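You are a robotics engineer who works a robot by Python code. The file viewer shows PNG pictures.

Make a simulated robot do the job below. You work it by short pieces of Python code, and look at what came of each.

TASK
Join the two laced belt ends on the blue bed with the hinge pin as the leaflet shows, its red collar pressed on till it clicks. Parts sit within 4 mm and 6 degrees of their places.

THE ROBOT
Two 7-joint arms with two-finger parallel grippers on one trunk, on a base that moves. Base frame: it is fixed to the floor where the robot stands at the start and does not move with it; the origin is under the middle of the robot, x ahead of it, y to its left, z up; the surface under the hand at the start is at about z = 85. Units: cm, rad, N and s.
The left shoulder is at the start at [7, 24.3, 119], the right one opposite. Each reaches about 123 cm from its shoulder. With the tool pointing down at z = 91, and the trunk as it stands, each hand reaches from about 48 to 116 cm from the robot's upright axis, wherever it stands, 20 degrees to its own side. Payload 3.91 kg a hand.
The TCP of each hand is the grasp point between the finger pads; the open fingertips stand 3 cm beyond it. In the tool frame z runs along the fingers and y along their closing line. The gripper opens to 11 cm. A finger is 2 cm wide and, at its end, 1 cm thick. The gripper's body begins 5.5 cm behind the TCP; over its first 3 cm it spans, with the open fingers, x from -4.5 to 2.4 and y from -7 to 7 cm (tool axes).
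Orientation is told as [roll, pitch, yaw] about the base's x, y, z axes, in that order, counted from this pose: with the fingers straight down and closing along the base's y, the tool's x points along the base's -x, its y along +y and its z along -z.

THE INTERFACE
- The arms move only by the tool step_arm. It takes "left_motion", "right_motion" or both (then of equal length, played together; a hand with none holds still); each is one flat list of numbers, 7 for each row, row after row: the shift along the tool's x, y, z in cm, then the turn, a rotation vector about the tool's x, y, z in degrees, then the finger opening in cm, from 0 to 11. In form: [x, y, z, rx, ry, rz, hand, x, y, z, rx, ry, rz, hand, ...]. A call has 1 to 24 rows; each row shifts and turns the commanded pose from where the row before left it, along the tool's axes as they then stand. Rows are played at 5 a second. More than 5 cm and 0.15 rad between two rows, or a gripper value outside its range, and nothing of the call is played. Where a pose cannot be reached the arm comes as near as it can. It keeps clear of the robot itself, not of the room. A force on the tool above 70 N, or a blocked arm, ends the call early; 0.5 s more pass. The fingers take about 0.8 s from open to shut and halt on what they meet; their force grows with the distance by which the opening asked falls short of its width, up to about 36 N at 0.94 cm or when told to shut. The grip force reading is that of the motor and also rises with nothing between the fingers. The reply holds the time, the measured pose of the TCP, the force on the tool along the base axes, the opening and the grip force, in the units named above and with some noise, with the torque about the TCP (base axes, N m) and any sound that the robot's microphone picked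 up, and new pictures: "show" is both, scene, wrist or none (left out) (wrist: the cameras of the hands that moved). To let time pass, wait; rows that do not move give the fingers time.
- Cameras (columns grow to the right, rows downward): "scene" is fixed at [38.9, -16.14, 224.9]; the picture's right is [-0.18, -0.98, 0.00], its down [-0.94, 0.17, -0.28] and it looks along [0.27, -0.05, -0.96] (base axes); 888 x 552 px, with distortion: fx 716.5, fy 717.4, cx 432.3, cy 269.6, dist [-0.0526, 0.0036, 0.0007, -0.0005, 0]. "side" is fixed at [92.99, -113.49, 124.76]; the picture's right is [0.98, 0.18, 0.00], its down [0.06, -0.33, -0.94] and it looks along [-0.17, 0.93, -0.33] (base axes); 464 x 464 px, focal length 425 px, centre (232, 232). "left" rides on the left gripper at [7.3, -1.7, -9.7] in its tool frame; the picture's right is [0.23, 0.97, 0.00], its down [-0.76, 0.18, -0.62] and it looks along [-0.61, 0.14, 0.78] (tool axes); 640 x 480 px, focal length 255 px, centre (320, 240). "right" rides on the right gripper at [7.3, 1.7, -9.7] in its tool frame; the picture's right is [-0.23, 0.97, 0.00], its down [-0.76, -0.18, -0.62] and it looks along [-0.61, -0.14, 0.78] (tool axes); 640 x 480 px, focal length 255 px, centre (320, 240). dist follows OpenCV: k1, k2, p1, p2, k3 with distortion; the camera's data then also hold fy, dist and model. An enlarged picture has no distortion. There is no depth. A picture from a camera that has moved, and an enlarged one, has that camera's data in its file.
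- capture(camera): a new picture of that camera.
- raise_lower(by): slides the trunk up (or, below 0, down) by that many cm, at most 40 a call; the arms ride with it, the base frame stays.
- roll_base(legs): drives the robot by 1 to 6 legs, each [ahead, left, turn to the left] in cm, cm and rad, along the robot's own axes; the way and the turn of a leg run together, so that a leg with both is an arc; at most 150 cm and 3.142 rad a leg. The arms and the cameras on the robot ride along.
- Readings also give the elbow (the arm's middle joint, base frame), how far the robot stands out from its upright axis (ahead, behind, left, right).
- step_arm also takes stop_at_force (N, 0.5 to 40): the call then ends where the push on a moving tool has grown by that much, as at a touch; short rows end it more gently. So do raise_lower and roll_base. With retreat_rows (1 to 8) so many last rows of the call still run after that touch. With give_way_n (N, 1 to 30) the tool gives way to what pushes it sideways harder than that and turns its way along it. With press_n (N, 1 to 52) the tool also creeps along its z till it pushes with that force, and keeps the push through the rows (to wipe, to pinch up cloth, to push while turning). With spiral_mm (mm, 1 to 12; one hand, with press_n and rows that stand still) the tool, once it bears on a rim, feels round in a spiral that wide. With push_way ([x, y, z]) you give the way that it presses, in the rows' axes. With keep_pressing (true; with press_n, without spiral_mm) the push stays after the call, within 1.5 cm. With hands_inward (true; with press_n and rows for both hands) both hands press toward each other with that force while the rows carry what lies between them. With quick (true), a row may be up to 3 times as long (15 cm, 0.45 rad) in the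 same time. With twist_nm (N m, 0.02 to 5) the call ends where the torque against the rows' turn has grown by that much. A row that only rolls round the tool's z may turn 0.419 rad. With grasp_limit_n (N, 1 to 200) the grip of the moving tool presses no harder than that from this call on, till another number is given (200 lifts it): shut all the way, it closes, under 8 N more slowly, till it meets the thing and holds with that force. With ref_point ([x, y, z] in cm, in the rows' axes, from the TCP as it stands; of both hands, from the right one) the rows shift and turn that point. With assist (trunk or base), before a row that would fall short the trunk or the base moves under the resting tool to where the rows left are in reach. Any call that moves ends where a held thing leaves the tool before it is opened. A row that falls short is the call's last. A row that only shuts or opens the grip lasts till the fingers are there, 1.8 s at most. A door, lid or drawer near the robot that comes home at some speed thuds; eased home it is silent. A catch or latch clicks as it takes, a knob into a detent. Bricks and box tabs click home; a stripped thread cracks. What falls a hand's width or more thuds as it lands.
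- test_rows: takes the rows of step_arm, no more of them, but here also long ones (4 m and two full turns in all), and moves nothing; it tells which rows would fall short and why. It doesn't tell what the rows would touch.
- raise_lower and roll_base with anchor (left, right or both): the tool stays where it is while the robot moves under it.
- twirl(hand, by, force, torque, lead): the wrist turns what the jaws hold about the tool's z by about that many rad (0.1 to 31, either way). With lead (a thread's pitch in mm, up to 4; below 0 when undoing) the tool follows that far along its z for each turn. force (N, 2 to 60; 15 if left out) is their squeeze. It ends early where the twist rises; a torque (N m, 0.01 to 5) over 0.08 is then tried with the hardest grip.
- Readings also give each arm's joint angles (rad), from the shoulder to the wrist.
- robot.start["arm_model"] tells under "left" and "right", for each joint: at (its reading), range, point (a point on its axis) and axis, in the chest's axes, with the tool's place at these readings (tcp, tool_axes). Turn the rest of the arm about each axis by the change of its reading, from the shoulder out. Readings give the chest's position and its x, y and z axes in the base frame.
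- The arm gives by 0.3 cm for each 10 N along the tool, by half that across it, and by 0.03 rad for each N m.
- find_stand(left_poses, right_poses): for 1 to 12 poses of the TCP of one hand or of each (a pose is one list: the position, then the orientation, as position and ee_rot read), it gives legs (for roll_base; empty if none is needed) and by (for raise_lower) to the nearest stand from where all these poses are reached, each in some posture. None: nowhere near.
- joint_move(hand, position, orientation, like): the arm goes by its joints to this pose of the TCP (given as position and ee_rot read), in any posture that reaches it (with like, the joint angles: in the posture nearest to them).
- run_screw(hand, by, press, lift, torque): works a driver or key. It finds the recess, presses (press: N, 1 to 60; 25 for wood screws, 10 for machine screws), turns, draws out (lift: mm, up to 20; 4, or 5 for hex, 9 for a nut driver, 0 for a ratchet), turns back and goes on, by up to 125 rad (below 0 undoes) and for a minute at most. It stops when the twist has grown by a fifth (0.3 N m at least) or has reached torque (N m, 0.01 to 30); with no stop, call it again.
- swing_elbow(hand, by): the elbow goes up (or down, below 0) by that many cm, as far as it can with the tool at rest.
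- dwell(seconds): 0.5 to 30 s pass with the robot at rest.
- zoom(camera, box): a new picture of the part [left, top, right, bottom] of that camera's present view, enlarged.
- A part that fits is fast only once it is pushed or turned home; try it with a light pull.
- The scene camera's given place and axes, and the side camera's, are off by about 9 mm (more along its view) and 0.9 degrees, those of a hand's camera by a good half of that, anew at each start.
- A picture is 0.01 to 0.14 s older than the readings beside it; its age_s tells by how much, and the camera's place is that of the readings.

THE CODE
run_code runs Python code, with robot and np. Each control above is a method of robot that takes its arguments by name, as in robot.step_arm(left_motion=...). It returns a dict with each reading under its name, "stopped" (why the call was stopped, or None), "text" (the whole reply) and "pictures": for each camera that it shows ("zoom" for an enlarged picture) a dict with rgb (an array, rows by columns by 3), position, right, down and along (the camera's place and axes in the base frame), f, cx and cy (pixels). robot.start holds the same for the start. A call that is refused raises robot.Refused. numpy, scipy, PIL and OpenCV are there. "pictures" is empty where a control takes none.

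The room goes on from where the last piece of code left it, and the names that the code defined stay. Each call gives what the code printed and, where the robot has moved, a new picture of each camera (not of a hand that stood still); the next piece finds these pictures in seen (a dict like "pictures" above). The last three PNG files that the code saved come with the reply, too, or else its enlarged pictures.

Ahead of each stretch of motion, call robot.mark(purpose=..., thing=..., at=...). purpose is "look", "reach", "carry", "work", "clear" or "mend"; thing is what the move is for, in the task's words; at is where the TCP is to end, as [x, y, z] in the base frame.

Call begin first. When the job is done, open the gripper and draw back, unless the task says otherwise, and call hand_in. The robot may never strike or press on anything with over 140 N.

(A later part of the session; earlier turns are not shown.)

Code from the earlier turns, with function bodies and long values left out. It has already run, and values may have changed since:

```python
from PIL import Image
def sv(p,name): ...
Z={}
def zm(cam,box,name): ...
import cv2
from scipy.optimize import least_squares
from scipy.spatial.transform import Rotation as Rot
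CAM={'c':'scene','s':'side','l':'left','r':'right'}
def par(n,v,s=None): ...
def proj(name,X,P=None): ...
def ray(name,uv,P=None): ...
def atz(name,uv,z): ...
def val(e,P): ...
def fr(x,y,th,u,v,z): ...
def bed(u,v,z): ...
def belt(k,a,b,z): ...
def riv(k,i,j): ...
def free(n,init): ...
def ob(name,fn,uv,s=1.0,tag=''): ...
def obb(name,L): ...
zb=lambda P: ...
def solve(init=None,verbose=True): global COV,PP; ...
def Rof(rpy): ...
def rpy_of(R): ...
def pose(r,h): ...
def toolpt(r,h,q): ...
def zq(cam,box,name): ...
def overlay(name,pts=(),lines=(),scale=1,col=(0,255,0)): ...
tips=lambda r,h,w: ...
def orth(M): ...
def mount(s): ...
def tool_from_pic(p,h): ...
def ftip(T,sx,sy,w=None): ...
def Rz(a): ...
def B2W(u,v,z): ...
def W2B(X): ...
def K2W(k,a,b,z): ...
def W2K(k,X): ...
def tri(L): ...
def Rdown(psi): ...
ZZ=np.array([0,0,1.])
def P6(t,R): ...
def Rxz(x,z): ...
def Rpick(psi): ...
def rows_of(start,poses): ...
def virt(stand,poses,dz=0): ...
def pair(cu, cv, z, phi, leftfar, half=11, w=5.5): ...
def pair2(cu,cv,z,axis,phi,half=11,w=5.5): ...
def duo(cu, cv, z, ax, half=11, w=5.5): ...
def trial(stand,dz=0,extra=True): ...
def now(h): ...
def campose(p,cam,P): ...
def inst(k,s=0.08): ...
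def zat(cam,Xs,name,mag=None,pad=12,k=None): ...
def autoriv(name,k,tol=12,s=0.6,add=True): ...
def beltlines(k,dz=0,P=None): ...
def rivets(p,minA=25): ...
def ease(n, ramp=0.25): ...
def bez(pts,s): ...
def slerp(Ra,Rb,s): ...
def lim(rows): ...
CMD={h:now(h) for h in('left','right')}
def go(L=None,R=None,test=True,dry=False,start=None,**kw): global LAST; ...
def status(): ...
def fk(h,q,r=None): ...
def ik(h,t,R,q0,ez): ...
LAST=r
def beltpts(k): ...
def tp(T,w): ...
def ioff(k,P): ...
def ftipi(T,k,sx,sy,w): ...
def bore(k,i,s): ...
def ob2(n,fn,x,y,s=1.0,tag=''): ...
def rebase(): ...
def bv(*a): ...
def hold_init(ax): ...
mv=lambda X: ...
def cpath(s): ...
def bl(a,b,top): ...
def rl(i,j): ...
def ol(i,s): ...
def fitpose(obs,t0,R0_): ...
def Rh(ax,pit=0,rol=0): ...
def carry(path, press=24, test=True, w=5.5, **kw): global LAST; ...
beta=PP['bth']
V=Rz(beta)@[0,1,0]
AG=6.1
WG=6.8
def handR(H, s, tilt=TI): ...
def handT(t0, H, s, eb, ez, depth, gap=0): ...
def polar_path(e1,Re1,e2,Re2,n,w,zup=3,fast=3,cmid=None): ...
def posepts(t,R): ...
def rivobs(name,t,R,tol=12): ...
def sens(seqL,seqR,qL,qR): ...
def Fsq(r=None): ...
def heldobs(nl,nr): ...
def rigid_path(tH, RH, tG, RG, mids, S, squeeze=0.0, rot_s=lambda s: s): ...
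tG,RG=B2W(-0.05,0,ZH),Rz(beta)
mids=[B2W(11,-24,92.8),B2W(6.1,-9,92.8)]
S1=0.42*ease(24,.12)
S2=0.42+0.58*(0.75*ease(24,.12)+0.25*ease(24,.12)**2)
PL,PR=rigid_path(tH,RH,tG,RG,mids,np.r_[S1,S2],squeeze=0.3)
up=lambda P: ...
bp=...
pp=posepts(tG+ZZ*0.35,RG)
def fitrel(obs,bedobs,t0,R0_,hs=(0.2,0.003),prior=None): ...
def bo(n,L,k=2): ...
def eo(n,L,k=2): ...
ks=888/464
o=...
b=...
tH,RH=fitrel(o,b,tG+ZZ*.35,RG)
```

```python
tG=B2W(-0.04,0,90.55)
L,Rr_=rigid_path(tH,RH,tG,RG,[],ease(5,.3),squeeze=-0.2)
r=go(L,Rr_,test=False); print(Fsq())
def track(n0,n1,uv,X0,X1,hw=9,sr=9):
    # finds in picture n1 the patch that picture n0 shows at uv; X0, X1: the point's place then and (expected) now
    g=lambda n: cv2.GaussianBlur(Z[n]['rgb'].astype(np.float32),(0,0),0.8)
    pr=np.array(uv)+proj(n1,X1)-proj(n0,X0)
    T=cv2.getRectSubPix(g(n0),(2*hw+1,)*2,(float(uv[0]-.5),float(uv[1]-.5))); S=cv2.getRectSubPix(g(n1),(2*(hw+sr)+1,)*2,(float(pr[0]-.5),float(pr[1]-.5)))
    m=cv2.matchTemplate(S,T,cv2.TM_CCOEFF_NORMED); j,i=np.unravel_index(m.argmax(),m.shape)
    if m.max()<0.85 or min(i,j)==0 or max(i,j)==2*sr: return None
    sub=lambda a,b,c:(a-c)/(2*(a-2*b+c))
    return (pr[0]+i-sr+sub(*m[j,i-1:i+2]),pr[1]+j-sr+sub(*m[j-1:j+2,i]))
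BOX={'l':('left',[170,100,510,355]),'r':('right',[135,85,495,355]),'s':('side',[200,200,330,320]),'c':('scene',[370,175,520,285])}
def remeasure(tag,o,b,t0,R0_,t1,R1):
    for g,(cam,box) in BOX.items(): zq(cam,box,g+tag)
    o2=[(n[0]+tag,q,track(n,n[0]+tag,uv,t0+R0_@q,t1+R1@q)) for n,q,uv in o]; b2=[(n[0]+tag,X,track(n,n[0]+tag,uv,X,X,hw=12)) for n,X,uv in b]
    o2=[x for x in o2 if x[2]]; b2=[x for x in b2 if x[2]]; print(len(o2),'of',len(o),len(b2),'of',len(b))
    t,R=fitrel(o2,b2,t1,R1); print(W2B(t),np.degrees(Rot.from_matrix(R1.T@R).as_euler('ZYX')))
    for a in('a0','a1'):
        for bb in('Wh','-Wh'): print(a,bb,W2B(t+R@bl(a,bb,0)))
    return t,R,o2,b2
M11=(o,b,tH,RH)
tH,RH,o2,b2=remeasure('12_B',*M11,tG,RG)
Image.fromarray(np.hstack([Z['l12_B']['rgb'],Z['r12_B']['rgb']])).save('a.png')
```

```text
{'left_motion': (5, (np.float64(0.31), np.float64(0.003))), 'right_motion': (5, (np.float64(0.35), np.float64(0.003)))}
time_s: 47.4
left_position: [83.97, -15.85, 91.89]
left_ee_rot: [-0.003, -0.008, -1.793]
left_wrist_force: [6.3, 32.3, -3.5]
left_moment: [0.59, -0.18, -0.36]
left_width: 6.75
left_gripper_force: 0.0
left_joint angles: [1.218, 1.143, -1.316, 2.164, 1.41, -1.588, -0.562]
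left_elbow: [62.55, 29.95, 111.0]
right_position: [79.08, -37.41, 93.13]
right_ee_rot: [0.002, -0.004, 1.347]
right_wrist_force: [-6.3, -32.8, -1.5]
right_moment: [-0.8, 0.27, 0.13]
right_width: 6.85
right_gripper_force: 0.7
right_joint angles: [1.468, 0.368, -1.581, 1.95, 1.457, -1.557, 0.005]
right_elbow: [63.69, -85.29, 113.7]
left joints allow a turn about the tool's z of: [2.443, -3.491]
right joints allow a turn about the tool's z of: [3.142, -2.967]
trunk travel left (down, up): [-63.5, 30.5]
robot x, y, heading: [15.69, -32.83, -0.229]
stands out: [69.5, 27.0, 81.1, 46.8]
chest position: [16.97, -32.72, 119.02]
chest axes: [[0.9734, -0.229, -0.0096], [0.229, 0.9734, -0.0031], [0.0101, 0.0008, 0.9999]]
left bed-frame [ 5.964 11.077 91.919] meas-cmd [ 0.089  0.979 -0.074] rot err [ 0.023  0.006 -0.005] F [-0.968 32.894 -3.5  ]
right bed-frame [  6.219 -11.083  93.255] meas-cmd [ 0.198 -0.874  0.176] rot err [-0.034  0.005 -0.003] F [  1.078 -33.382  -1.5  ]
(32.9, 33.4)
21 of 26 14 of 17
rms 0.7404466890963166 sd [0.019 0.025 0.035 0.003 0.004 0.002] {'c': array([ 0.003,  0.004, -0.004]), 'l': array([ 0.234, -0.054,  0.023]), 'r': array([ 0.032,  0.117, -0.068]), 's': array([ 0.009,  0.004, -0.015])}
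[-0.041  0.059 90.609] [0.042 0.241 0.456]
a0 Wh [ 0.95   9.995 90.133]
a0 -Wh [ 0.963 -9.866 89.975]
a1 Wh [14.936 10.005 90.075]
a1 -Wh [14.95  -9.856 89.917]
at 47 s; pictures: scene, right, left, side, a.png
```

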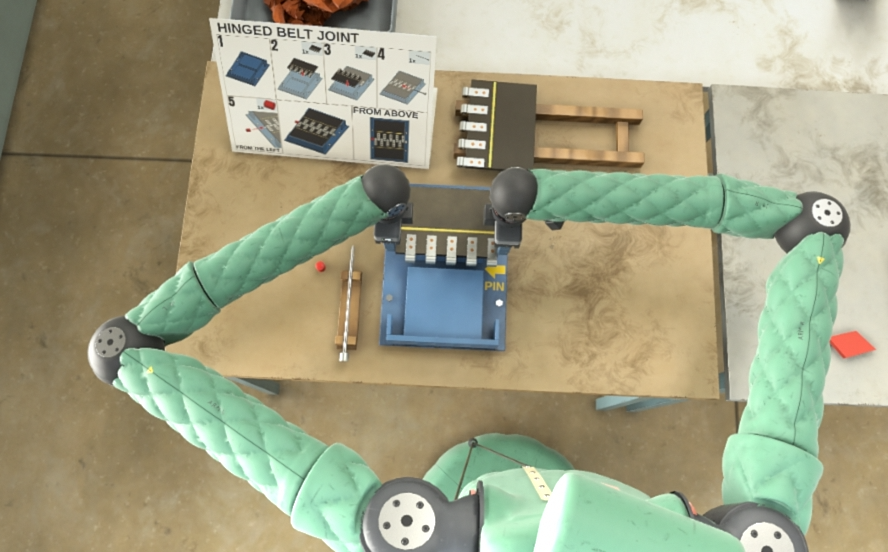

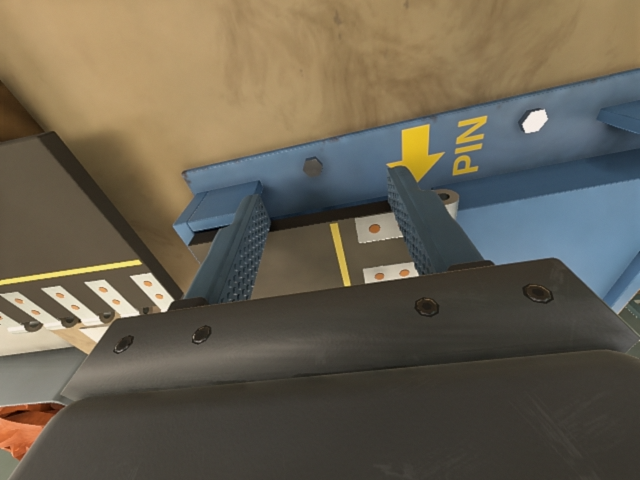

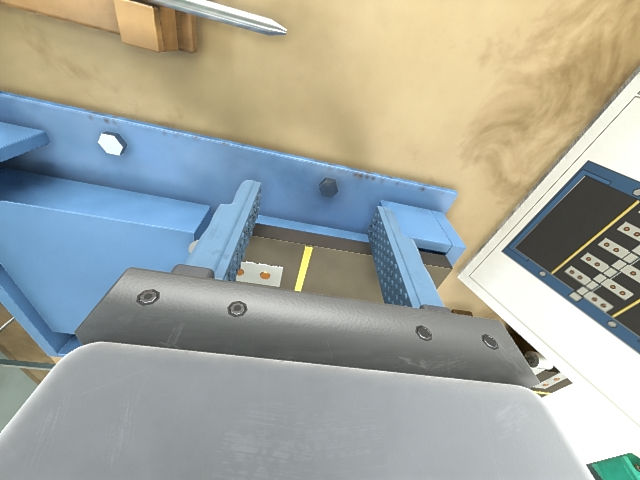

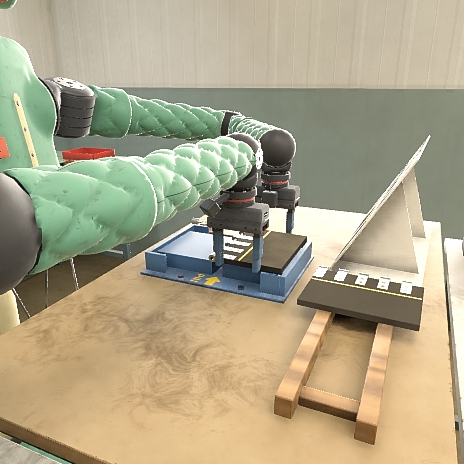

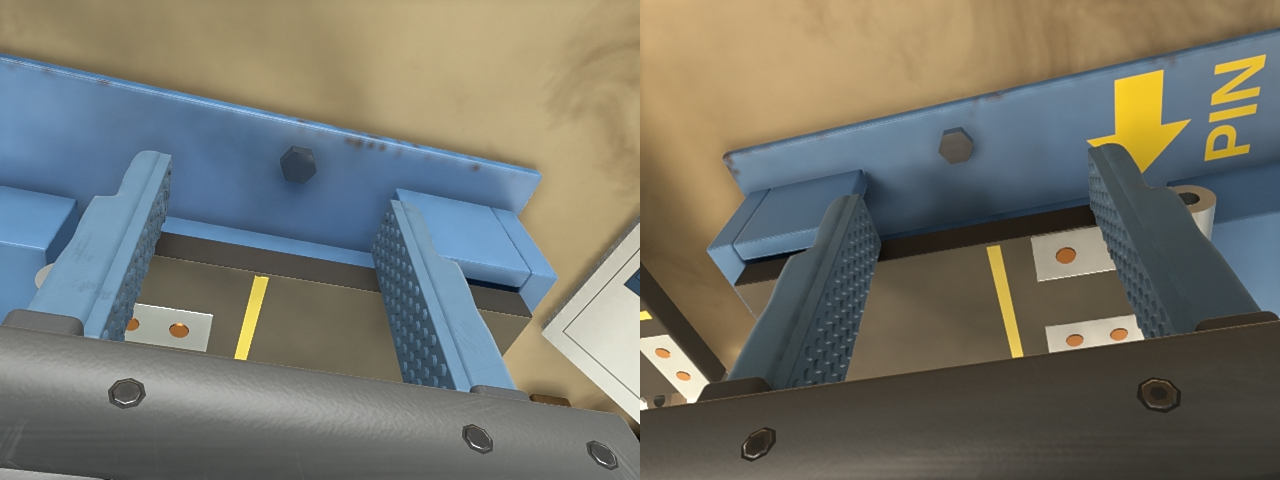

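```python
tG=B2W(-0.03,0.01,89.38)
L,Rr_=rigid_path(tH,RH,tG,slerp(RH,RG,0.6),[],ease(6,.3))
r=go(L,Rr_,test=False,stop_at_force=9); print(Fsq())
tH,RH,o2,b2=remeasure('13_B',o2,b2,tH,RH,tG+ZZ*.1,RG)
Image.fromarray(np.hstack([Z['l13_B']['rgb'],Z['r13_B']['rgb']])).save('a.png'); Image.fromarray(overlay('s13_B',scale=2)).save('b.png')
```

```text
{'left_motion': (6, (np.float64(0.26), np.float64(0.001))), 'right_motion': (6, (np.float64(0.24), np.float64(0.001)))}
time_s: 48.9
left_position: [83.84, -15.9, 90.82]
left_ee_rot: [0.005, -0.015, -1.793]
left_wrist_force: [7.0, 28.7, 3.0]
left_moment: [0.5, -0.21, -0.11]
left_width: 6.75
left_gripper_force: 0.2
left_joint angles: [1.216, 1.147, -1.339, 2.164, 1.391, -1.557, -0.56]
left_elbow: [62.69, 30.24, 110.76]
right_position: [79.04, -37.42, 92.15]
right_ee_rot: [-0.007, -0.004, 1.35]
right_wrist_force: [-6.1, -26.7, 1.4]
right_moment: [-0.82, -0.23, 0.03]
right_width: 6.85
right_gripper_force: 0.1
right_joint angles: [1.457, 0.368, -1.59, 1.95, 1.433, -1.546, 0.003]
right_elbow: [63.37, -85.5, 112.81]
left joints allow a turn about the tool's z of: [2.443, -3.491]
right joints allow a turn about the tool's z of: [3.142, -2.967]
trunk travel left (down, up): [-63.5, 30.5]
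robot x, y, heading: [15.69, -32.83, -0.229]
stands out: [69.4, 27.0, 81.1, 46.9]
chest position: [16.83, -32.69, 119.01]
chest axes: [[0.9734, -0.229, -0.0089], [0.229, 0.9734, -0.003], [0.0093, 0.0009, 1.0]]
left bed-frame [ 5.982 10.987 90.832] meas-cmd [0.094 0.934 0.101] rot err [ 0.021 -0.003 -0.003] F [ 0.508 29.537  3.   ]
right bed-frame [  6.235 -11.015  92.297] meas-cmd [ 0.213 -0.766  0.383] rot err [-0.028 -0.001 -0.002] F [ -0.07  -27.388   1.4  ]
(29.5, 27.4)
19 of 21 12 of 14
rms 0.7135099469979483 sd [0.02  0.027 0.045 0.005 0.008 0.002] {'c': array([-0.003,  0.006, -0.005]), 'l': array([0.176, 0.003, 0.099]), 'r': array([-0.007, -0.011, -0.082]), 's': array([ 0.014,  0.005, -0.008])}
[-0.064 -0.01  89.543] [ 0.109 -0.331  0.295]
a0 Wh [ 0.92   9.926 89.05 ]
a0 -Wh [ 0.958 -9.936 88.947]
a1 Wh [14.906  9.952 89.13 ]
a1 -Wh [14.944 -9.909 89.028]
at 49 s; pictures: scene, right, left, side, a.png, b.png
```

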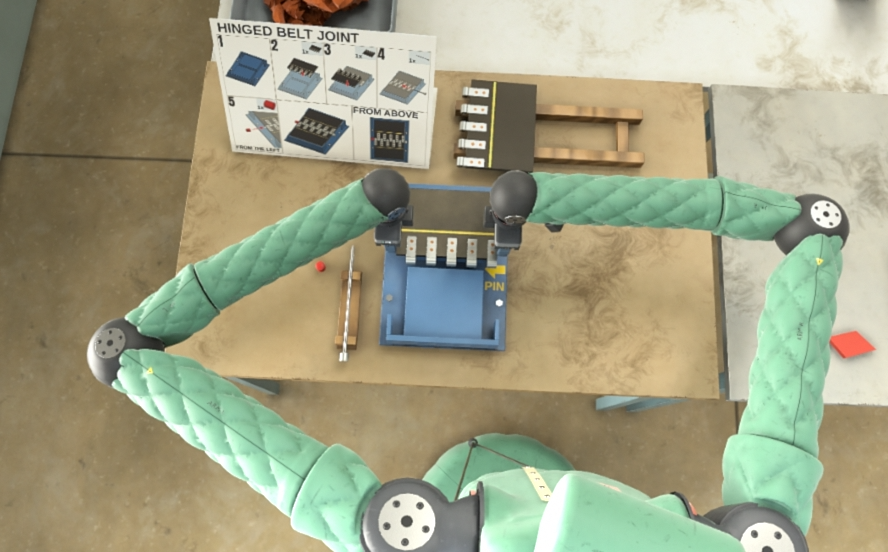

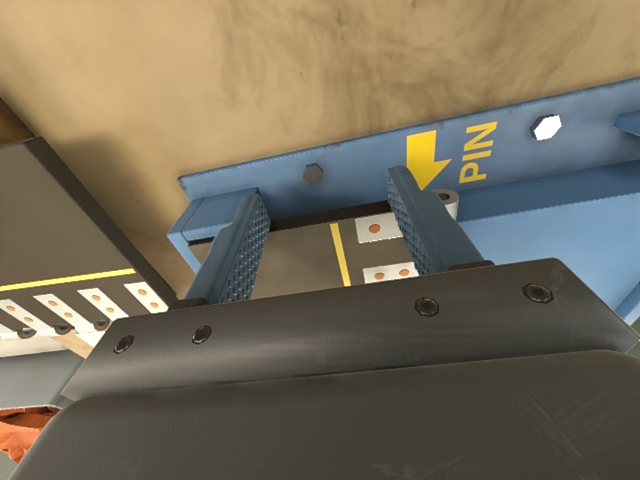

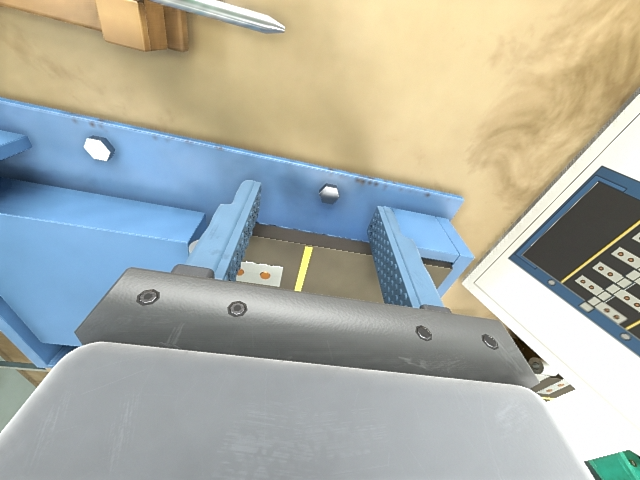

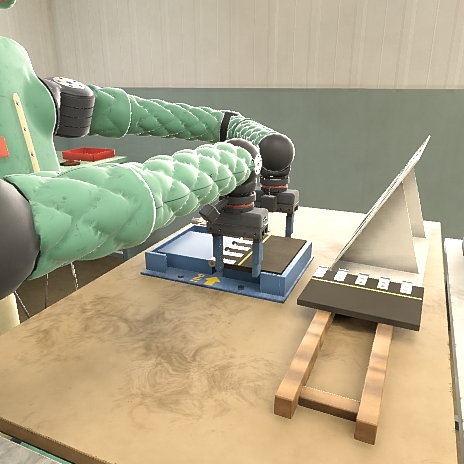

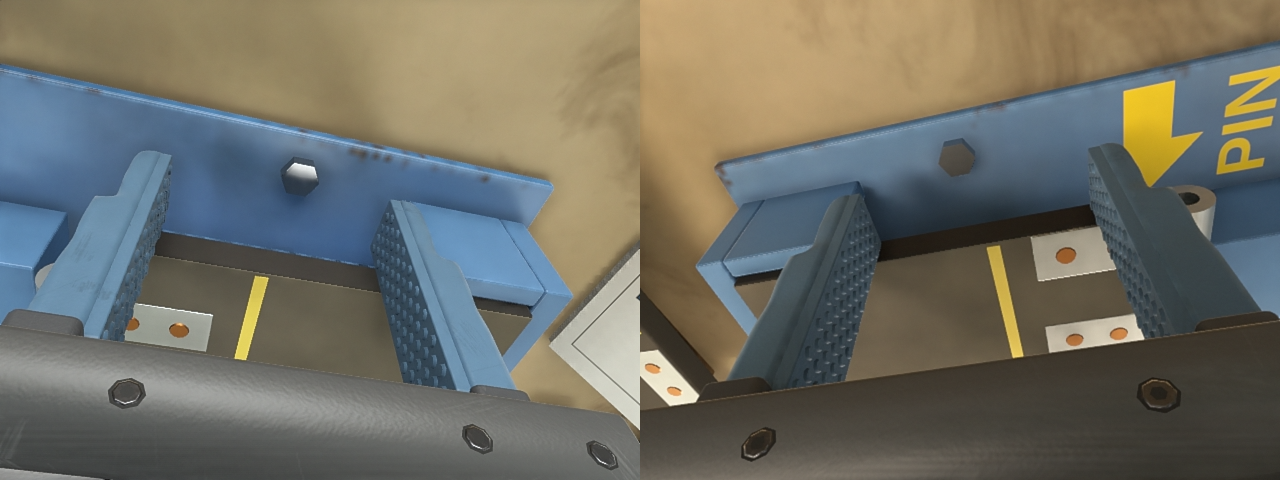

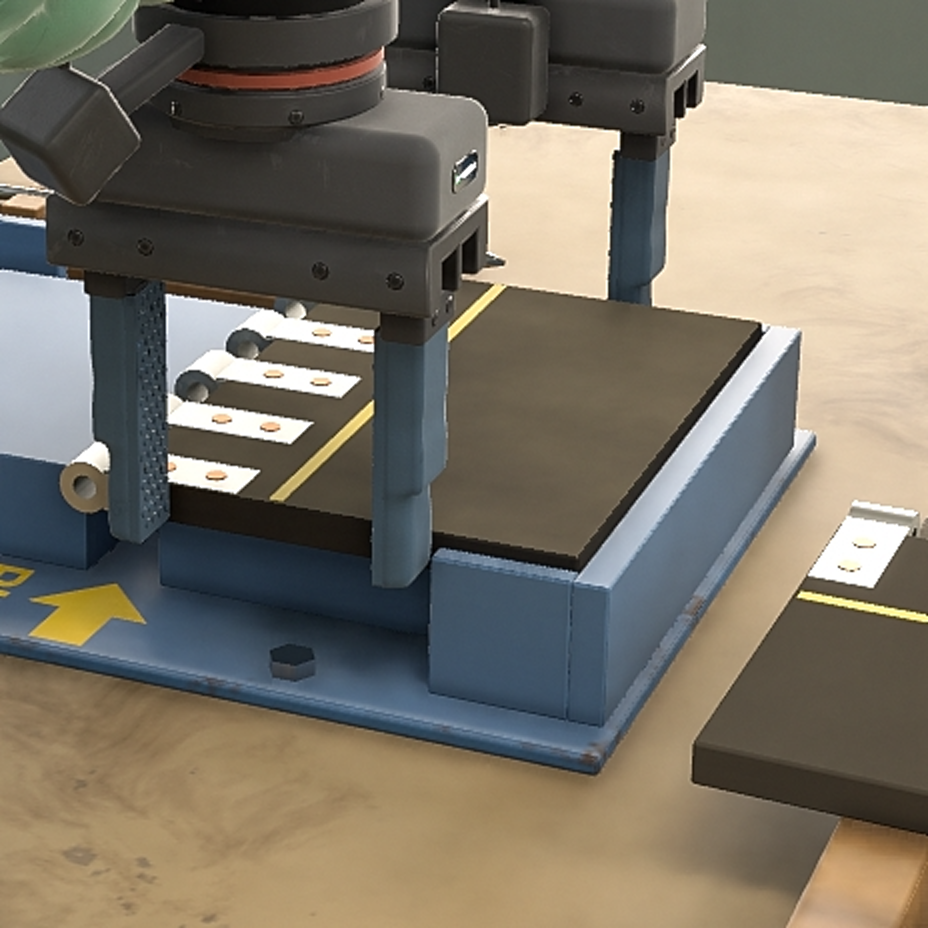

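```python
tF,RF=tH,RH
zq('scene',[430,75,570,175],'c14_A'); zq('side',[290,245,430,385],'s14_A')
tA0,RA0=K2W('A',0,0,PP['zt']-PP['th']/2),Rz(PP['Ath']-0.03)
oA=rivobs('c14_A',tA0,RA0,15)+rivobs('s14_A',tA0,RA0,5); print(len(oA))
oA+=eo('s14_A',[],1)
def fitflat(obs,t0,th0):
    f=lambda x: np.concatenate([proj(n,t0+[x[0],x[1],0]+Rz(th0+x[2])@q)-np.array(uv) for n,q,uv in obs])
    S=least_squares(f,np.zeros(3),loss='soft_l1'); print('rms',np.sqrt((S.fun**2).mean())); return t0+[S.x[0],S.x[1],0],Rz(th0+S.x[2])
tA,RA=fitflat(oA,tA0,PP['Ath']-0.03); print(W2B(tA),np.degrees(np.arctan2(RA[1,0],RA[0,0])-beta))
hl=handT(tA,RA,-1,PP['Wh'],0,1.85,1.1); hr=handT(tA,RA,1,PP['Wh'],0,1.85,1.1)
save=dict(CMD)
rel=[(0.45,0.05),(0.95,0.15),(1.5,0.35),(1.85,1.2),(2.05,2.4),(2.15,3.6)]
L=[(CMD['left'][0]+V*a+ZZ*z,CMD['left'][1],WG) for a,z in rel]; Rr_=[(CMD['right'][0]-V*a+ZZ*z*0.8,CMD['right'][1],WG) for a,z in rel]
CMD['left']=L[-1][:2]; CMD['right']=Rr_[-1][:2]
L2,R2=polar_path(hl[0]+ZZ*4,hl[1],hr[0]+ZZ*4,hr[1],18,WG,zup=2.5,fast=1)
CMD.update(save)
for a,b in list(zip(L+L2,Rr_+R2))[5::3]: print(W2B(a[0]),W2B(b[0]),W2B(b[0]+b[1]@[10,1.7,-12]))
robot.mark(purpose='reach',thing='second laced belt end',at=[float(x) for x in hr[0]])
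r=go(L+L2,Rr_+R2)
```

```text
14
rms 0.5378160424904505
[30.614 -2.39  88.868] -91.83294652690765
[ 5.888 12.203 94.33 ] [  6.021 -12.398  94.794] [  4.286 -22.81  106.433]
[ 6.406 11.292 94.942] [  9.947 -13.011  95.413] [  9.681 -23.559 107.056]
[ 7.709  8.524 95.797] [ 18.276 -13.546  96.312] [ 21.172 -23.683 107.962]
[ 9.685  4.438 96.032] [ 26.688 -13.022  96.568] [ 32.689 -21.686 108.221]
[12.577 -0.543 95.589] [ 34.184 -11.603  96.038] [ 42.655 -17.876 107.69 ]
[16.282 -5.664 94.61 ] [40.111 -9.785 94.804] [ 50.075 -13.241 106.451]
[18.354 -8.1   93.983] [42.483 -8.873 93.983] [ 52.836 -10.905 105.627]
{'left_motion': (24, (np.float64(2.28), np.float64(0.109))), 'right_motion': (24, (np.float64(2.98), np.float64(0.109)))}
time_s: 54.8
left_position: [91.81, -37.36, 93.81]
left_ee_rot: [0.005, -0.035, -0.258]
left_wrist_force: [0.2, -0.1, 0.2]
left_moment: [0.0, 0.01, -0.02]
left_width: 6.74
left_gripper_force: 0.1
left_joint angles: [1.281, 0.698, -1.302, 1.885, 1.337, -1.698, 1.11]
left_elbow: [76.52, 10.68, 107.69]
right_position: [114.91, -43.25, 94.11]
right_ee_rot: [-0.005, -0.038, 2.887]
right_wrist_force: [0.9, 0.4, 0.4]
right_moment: [0.0, 0.01, 0.0]
right_width: 6.85
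right_gripper_force: 0.1
right_joint angles: [1.508, 0.01, -1.546, 0.813, 1.534, -1.56, -2.314]
right_elbow: [70.36, -67.27, 115.76]
left joints allow a turn about the tool's z of: [4.014, -1.92]
right joints allow a turn about the tool's z of: [5.236, -0.524]
trunk travel left (down, up): [-63.5, 30.5]
robot x, y, heading: [15.69, -32.83, -0.229]
stands out: [109.4, 27.0, 65.3, 31.0]
chest position: [17.15, -32.91, 119.03]
chest axes: [[0.9734, -0.229, -0.0119], [0.229, 0.9734, -0.0026], [0.0121, -0.0002, 0.9999]]
left bed-frame [18.467 -8.118 93.839] meas-cmd [ 0.113 -0.018 -0.144] rot err [ 0.005 -0.001 -0.006] F [ 0.217 -0.054  0.2  ]
right bed-frame [42.399 -8.835 94.063] meas-cmd [-0.084  0.037  0.08 ] rot err [ 0.004  0.006 -0.   ] F [0.79  0.588 0.4  ]
at 55 s; pictures: scene, right, left, side, 215_zoom.png, 216_zoom.png
```

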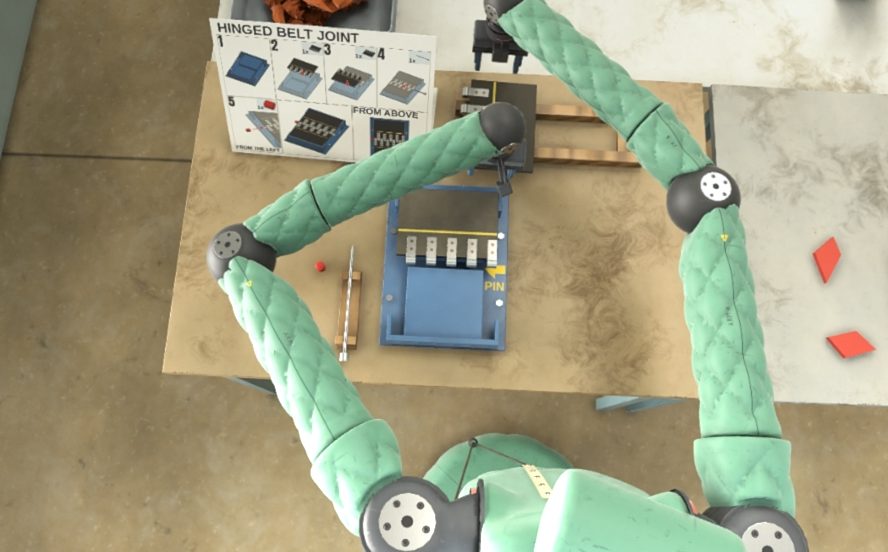

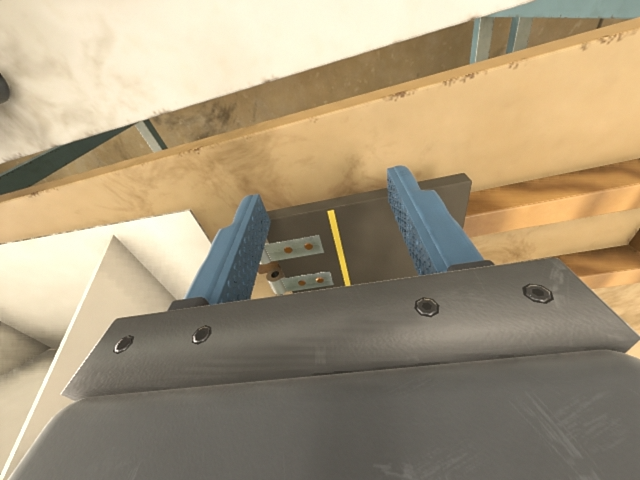

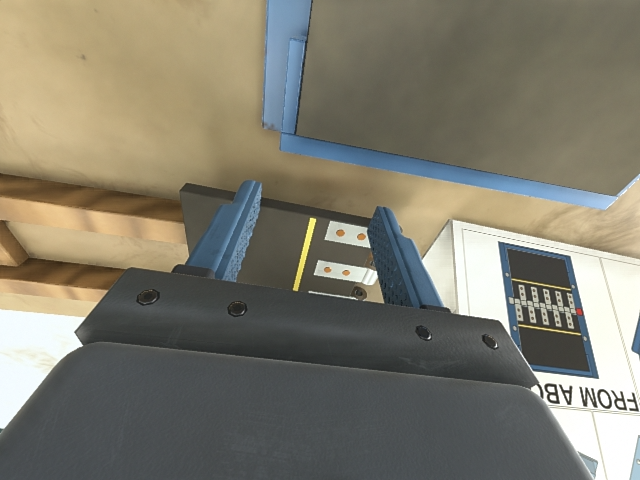

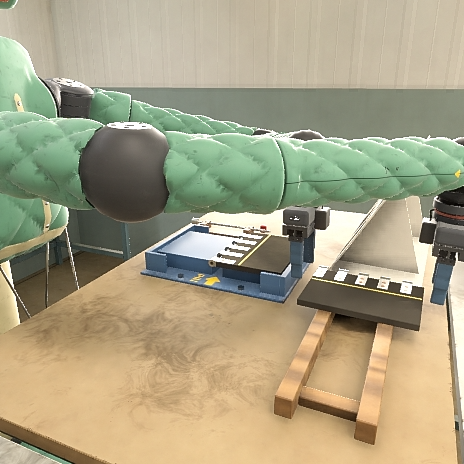

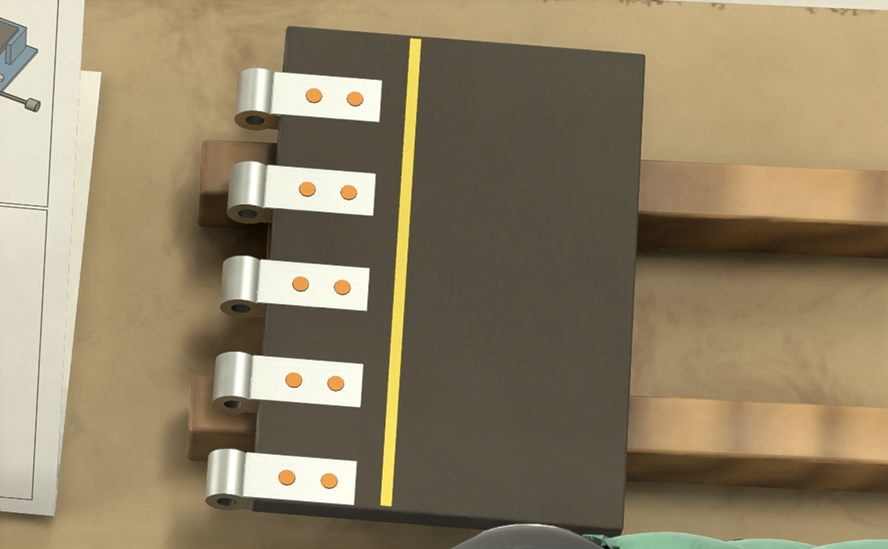

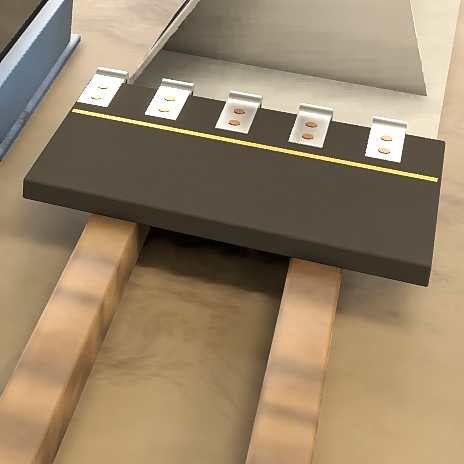

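```python
T15={h:now(h) for h in('left','right')}
zq('left',[165,140,445,350],'l15_A'); zq('right',[205,130,485,340],'r15_A'); zq('side',[265,215,345,315],'s15_L'); zq('side',[384,240,464,340],'s15_R')
Image.fromarray(np.hstack([overlay('l15_A',posepts(tA,RA)),overlay('r15_A',posepts(tA,RA))])).save('a.png')
Image.fromarray(np.hstack([overlay('s15_L',posepts(tA,RA)+tp(T15['left'],6.8)),overlay('s15_R',posepts(tA,RA)+tp(T15['right'],6.8))])).save('b.png')
zq('scene',[370,175,520,285],'c15_F'); zq('side',[195,215,295,300],'s15_F')
oF=rivobs('c15_F',tF,RF)+rivobs('s15_F',tF,RF,5); print(len(oF))
tF,RF=fitflat(oF,B2W(0,0,89.52),beta); print(W2B(tF),np.degrees(np.arctan2(RF[1,0],RF[0,0])-beta))
Image.fromarray(np.vstack([overlay('c15_F',posepts(tF,RF)),cv2.resize(overlay('s15_F',posepts(tF,RF),scale=2),(888,888))])).save('c.png')
```

```text
10
rms 0.32540013844700955
[-0.055 -0.016 89.52 ] 4.623881282032221e-05
at 55 s; pictures: a.png, b.png, c.png
```

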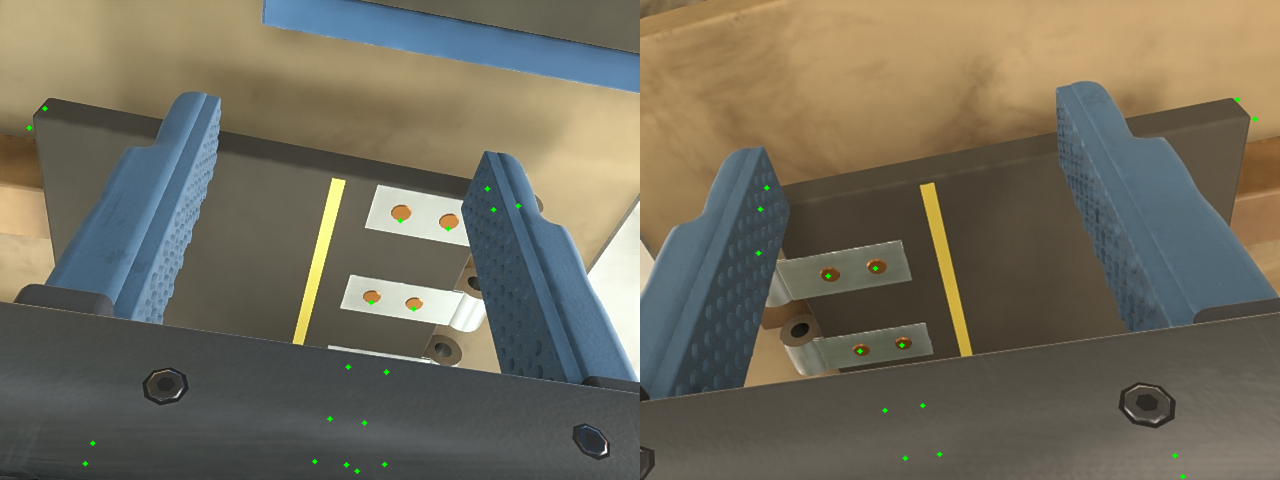

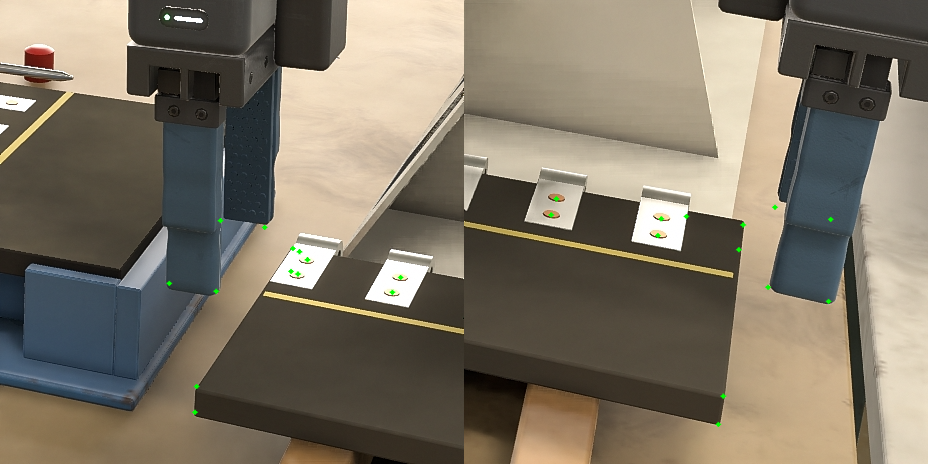

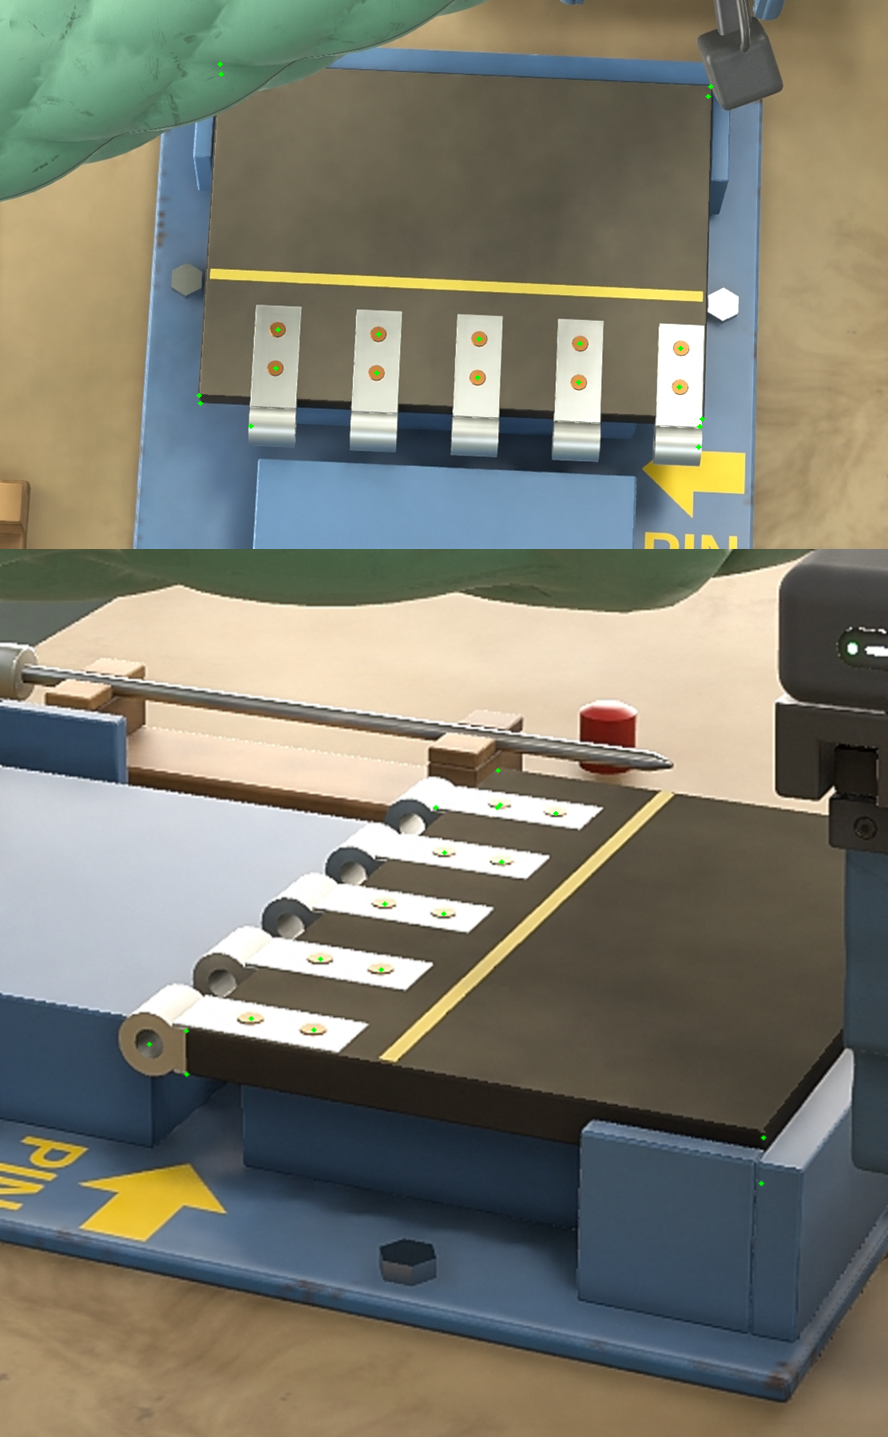

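```python
gl=handT(tA,RA,-1,PP['Wh'],0,1.85,0.1); gr=handT(tA,RA,1,PP['Wh'],0,1.85,0.1); bA=RA[:,1]
tl=gl[0]-bv(0.3,0,0); tr=gr[0]-bv(0.05,0,0.12)
L=[(bez([CMD['left'][0],tl-0.6*bA+[0,0,0.8],tl],s),gl[1],WG) for s in ease(7,.4)]
Rr_=[(bez([CMD['right'][0],tr+0.6*bA+[0,0,0.8],tr],s),gr[1],WG) for s in ease(7,.4)]
L+=[(tl+bA*0.9*s,gl[1],WG) for s in(.2,.45,.7,.9,1)]; Rr_+=[(tr-bA*0.8*s,gr[1],WG) for s in(.2,.45,.7,.9,1)]
r=go(L,Rr_); print(Fsq())
zq('left',[150,140,470,380],'l16_A'); zq('right',[190,130,510,370],'r16_A')
Image.fromarray(np.hstack([overlay('l16_A',posepts(tA,RA)),overlay('r16_A',posepts(tA,RA))])).save('a.png')
```

```text
{'left_motion': (12, (np.float64(0.99), np.float64(0.0))), 'right_motion': (12, (np.float64(1.04), np.float64(0.0)))}
time_s: 57.3
left_position: [92.54, -37.63, 90.03]
left_ee_rot: [0.006, -0.017, -0.261]
left_wrist_force: [-30.5, 11.0, 6.3]
left_moment: [0.19, 0.5, 0.01]
left_width: 6.77
left_gripper_force: 0.4
left_joint angles: [1.251, 0.686, -1.333, 1.841, 1.311, -1.66, 1.084]
left_elbow: [76.37, 10.03, 106.07]
right_position: [114.01, -43.11, 90.01]
right_ee_rot: [-0.003, -0.019, 2.885]
right_wrist_force: [31.1, -5.2, 0.1]
right_moment: [-0.14, -0.59, -0.07]
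right_width: 6.84
right_gripper_force: 0.1
right_joint angles: [1.475, 0.035, -1.576, 0.869, 1.515, -1.503, -2.278]
right_elbow: [69.82, -68.48, 113.7]
left joints allow a turn about the tool's z of: [4.014, -2.094]
right joints allow a turn about the tool's z of: [5.236, -0.698]
trunk travel left (down, up): [-63.5, 30.5]
robot x, y, heading: [15.69, -32.83, -0.229]
stands out: [108.1, 27.0, 64.8, 31.5]
chest position: [17.07, -32.9, 119.03]
chest axes: [[0.9734, -0.2288, -0.0111], [0.2288, 0.9735, -0.003], [0.0115, 0.0003, 0.9999]]
left bed-frame [19.255 -8.261 90.022] meas-cmd [-0.699 -0.1    0.039] rot err [ 0.008  0.016 -0.006] F [-32.174   4.013   6.3  ]
right bed-frame [41.556 -8.858 90.03 ] meas-cmd [ 0.923 -0.043  0.167] rot err [ 0.003 -0.017 -0.005] F [31.482  1.776  0.1  ]
(32.3, 31.4)
at 57 s; pictures: scene, right, left, side, a.png
```

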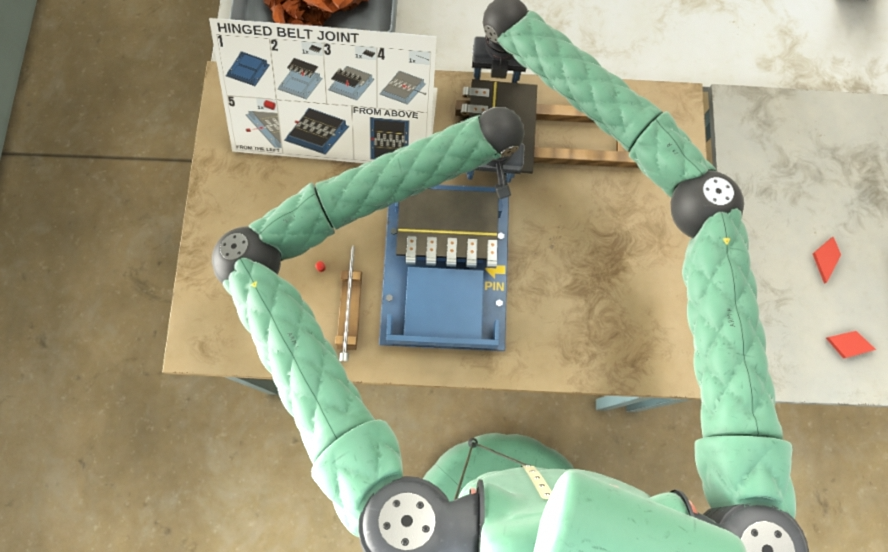

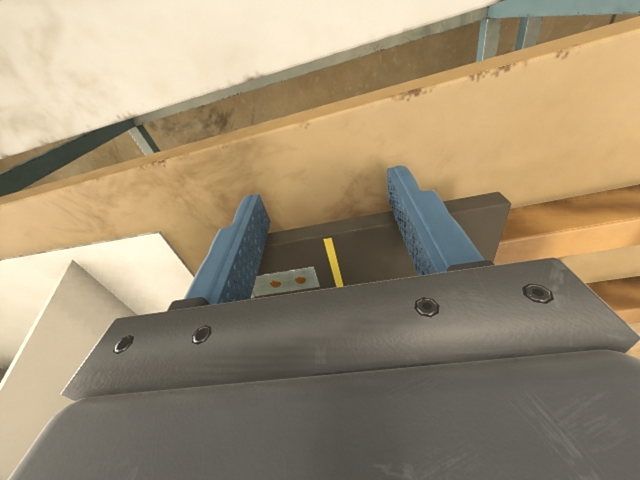

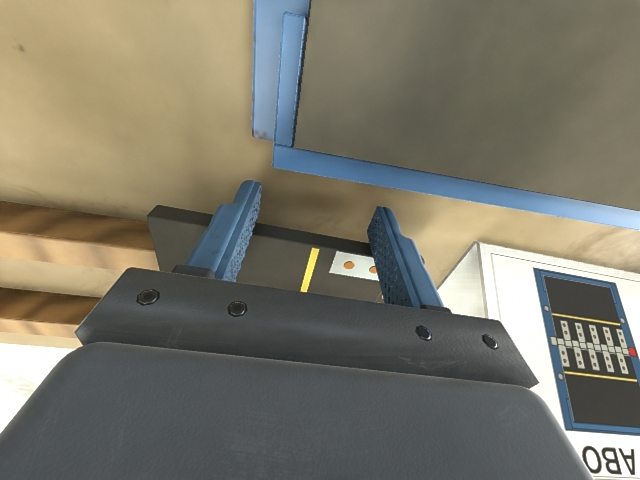

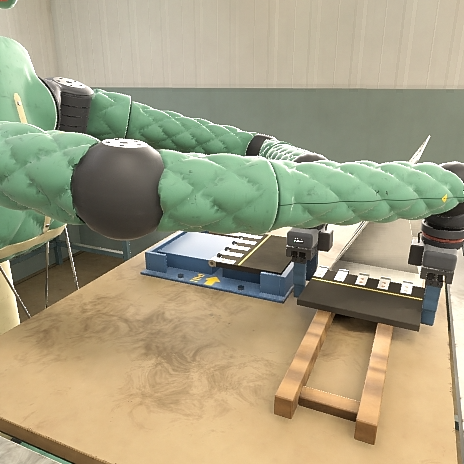

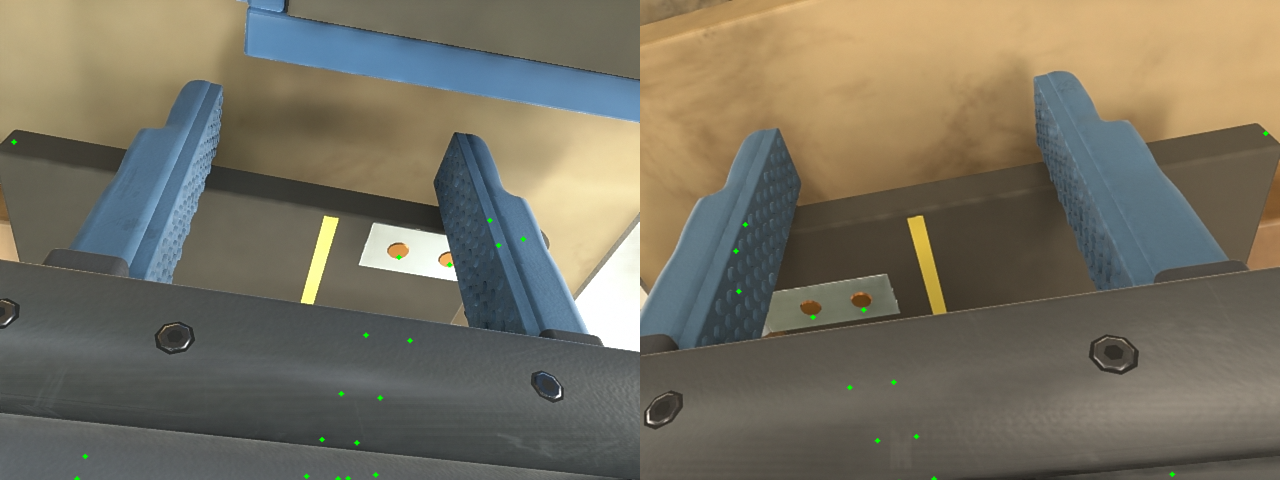

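```python
RN=Rz(beta+np.pi)
def pathA(S):
    m=np.array([AG,0,0]); c0=tA+RA@m; L=[];Rr_=[]
    for s,z in S:
        c=bez([c0,B2W(16,-8.5,0),B2W(2,-3,0),B2W(-AG-0.05,0,0)],s); c[2]=z; Q=slerp(RA,RN,s)@RA.T
        L.append((c+Q@(CA['left'][0]-c0),Q@CA['left'][1],WG)); Rr_.append((c+Q@(CA['right'][0]-c0),Q@CA['right'][1],WG))
    return L,Rr_
CA=dict(CMD); ss=np.linspace(0,1,41)
L,Rr_=pathA([(s,93.1) for s in ss]); sn=sens(L,Rr_,LAST['left_joint angles'],LAST['right_joint angles'])
step=np.array([np.linalg.norm(Rr_[i+1][0]-Rr_[i][0]) for i in range(40)])
cost=np.maximum(np.abs(sn).max(1)/4.5,step/1.1); print(np.abs(sn).max(1),cost.sum())
cum=np.r_[0,np.cumsum(cost)]/cost.sum(); s_of=lambda p: float(np.interp(p,cum,ss))
```

```text
[5.43  5.635 5.838 6.032 6.211 6.373 6.514 6.635 6.732 6.806 6.855 6.879 6.877 6.849 6.794 6.713 6.605 6.472 6.312 6.128 5.919 5.687 5.433 5.158 4.865 4.554
 4.229 3.891 3.544 3.189 2.84  2.498 2.157 1.822 1.493 1.175 0.87  0.58  0.308 0.217] 50.18955310598009
at 57 s; pictures: none, as the robot has not moved
```

```python
robot.mark(purpose='carry',thing='second laced belt end',at=[float(x) for x in B2W(-AG,-11,90.7)])
L,Rr_=pathA([(0,tA[2]+(93.1-tA[2])*s) for s in ease(10,.35)])
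r=go(L,Rr_); print(Fsq())
zq('left',[150,140,470,380],'l17_A'); zq('right',[190,130,510,370],'r17_A')
print(rivets(Z['l16_A']),rivets(Z['l17_A'])); print([x for x in rivets(Z['r16_A']) if x[1]>280],[x for x in rivets(Z['r17_A']) if x[1]>280])
```

```text
{'left_motion': (10, (np.float64(0.57), np.float64(0.0))), 'right_motion': (10, (np.float64(0.57), np.float64(0.0)))}
time_s: 59.7
left_position: [92.65, -37.69, 93.77]
left_ee_rot: [0.005, -0.015, -0.263]
left_wrist_force: [-32.0, 8.5, -2.4]
left_moment: [0.17, 0.4, 0.04]
left_width: 6.77
left_gripper_force: 0.3
left_joint angles: [1.285, 0.684, -1.304, 1.854, 1.351, -1.707, 1.091]
left_elbow: [77.01, 9.73, 107.82]
right_position: [113.88, -43.34, 94.22]
right_ee_rot: [-0.006, -0.014, 2.881]
right_wrist_force: [31.0, -8.5, -2.4]
right_moment: [-0.15, -0.61, -0.04]
right_width: 6.84
right_gripper_force: 0.0
right_joint angles: [1.51, 0.047, -1.546, 0.897, 1.517, -1.545, -2.262]
right_elbow: [69.97, -69.48, 115.98]
left joints allow a turn about the tool's z of: [4.014, -1.92]
right joints allow a turn about the tool's z of: [5.236, -0.698]
trunk travel left (down, up): [-63.5, 30.5]
robot x, y, heading: [15.69, -32.83, -0.229]
stands out: [108.1, 27.0, 64.8, 31.8]
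chest position: [17.26, -32.96, 119.01]
chest axes: [[0.9733, -0.229, -0.0124], [0.229, 0.9734, -0.0026], [0.0126, -0.0003, 0.9999]]
left bed-frame [19.363 -8.288 93.728] meas-cmd [-0.59  -0.127 -0.487] rot err [ 0.007  0.019 -0.008] F [-33.086   1.244  -2.4  ]
right bed-frame [41.607 -9.168 94.261] meas-cmd [ 0.973 -0.353  0.167] rot err [ 0.005 -0.02  -0.007] F [32.111 -1.465 -2.4  ]
(33.1, 32.1)
[(398.0823754789272, 250.76053639846742, 261), (446.7342857142857, 259.8485714285714, 175)] [(338.88709677419354, 116.08064516129032, 31), (398.2613636363636, 250.73863636363637, 264), (446.77272727272725, 259.8806818181818, 176)]
[(221.42057761732852, 299.514440433213, 277), (170.67786561264822, 307.5, 253), (135.25, 334.59090909090907, 88)] [(221.26277372262774, 299.1131386861314, 274), (170.5909090909091, 307.0810276679842, 253)]
at 60 s; pictures: scene, right, left, side, 241_zoom.png, 242_zoom.png
```

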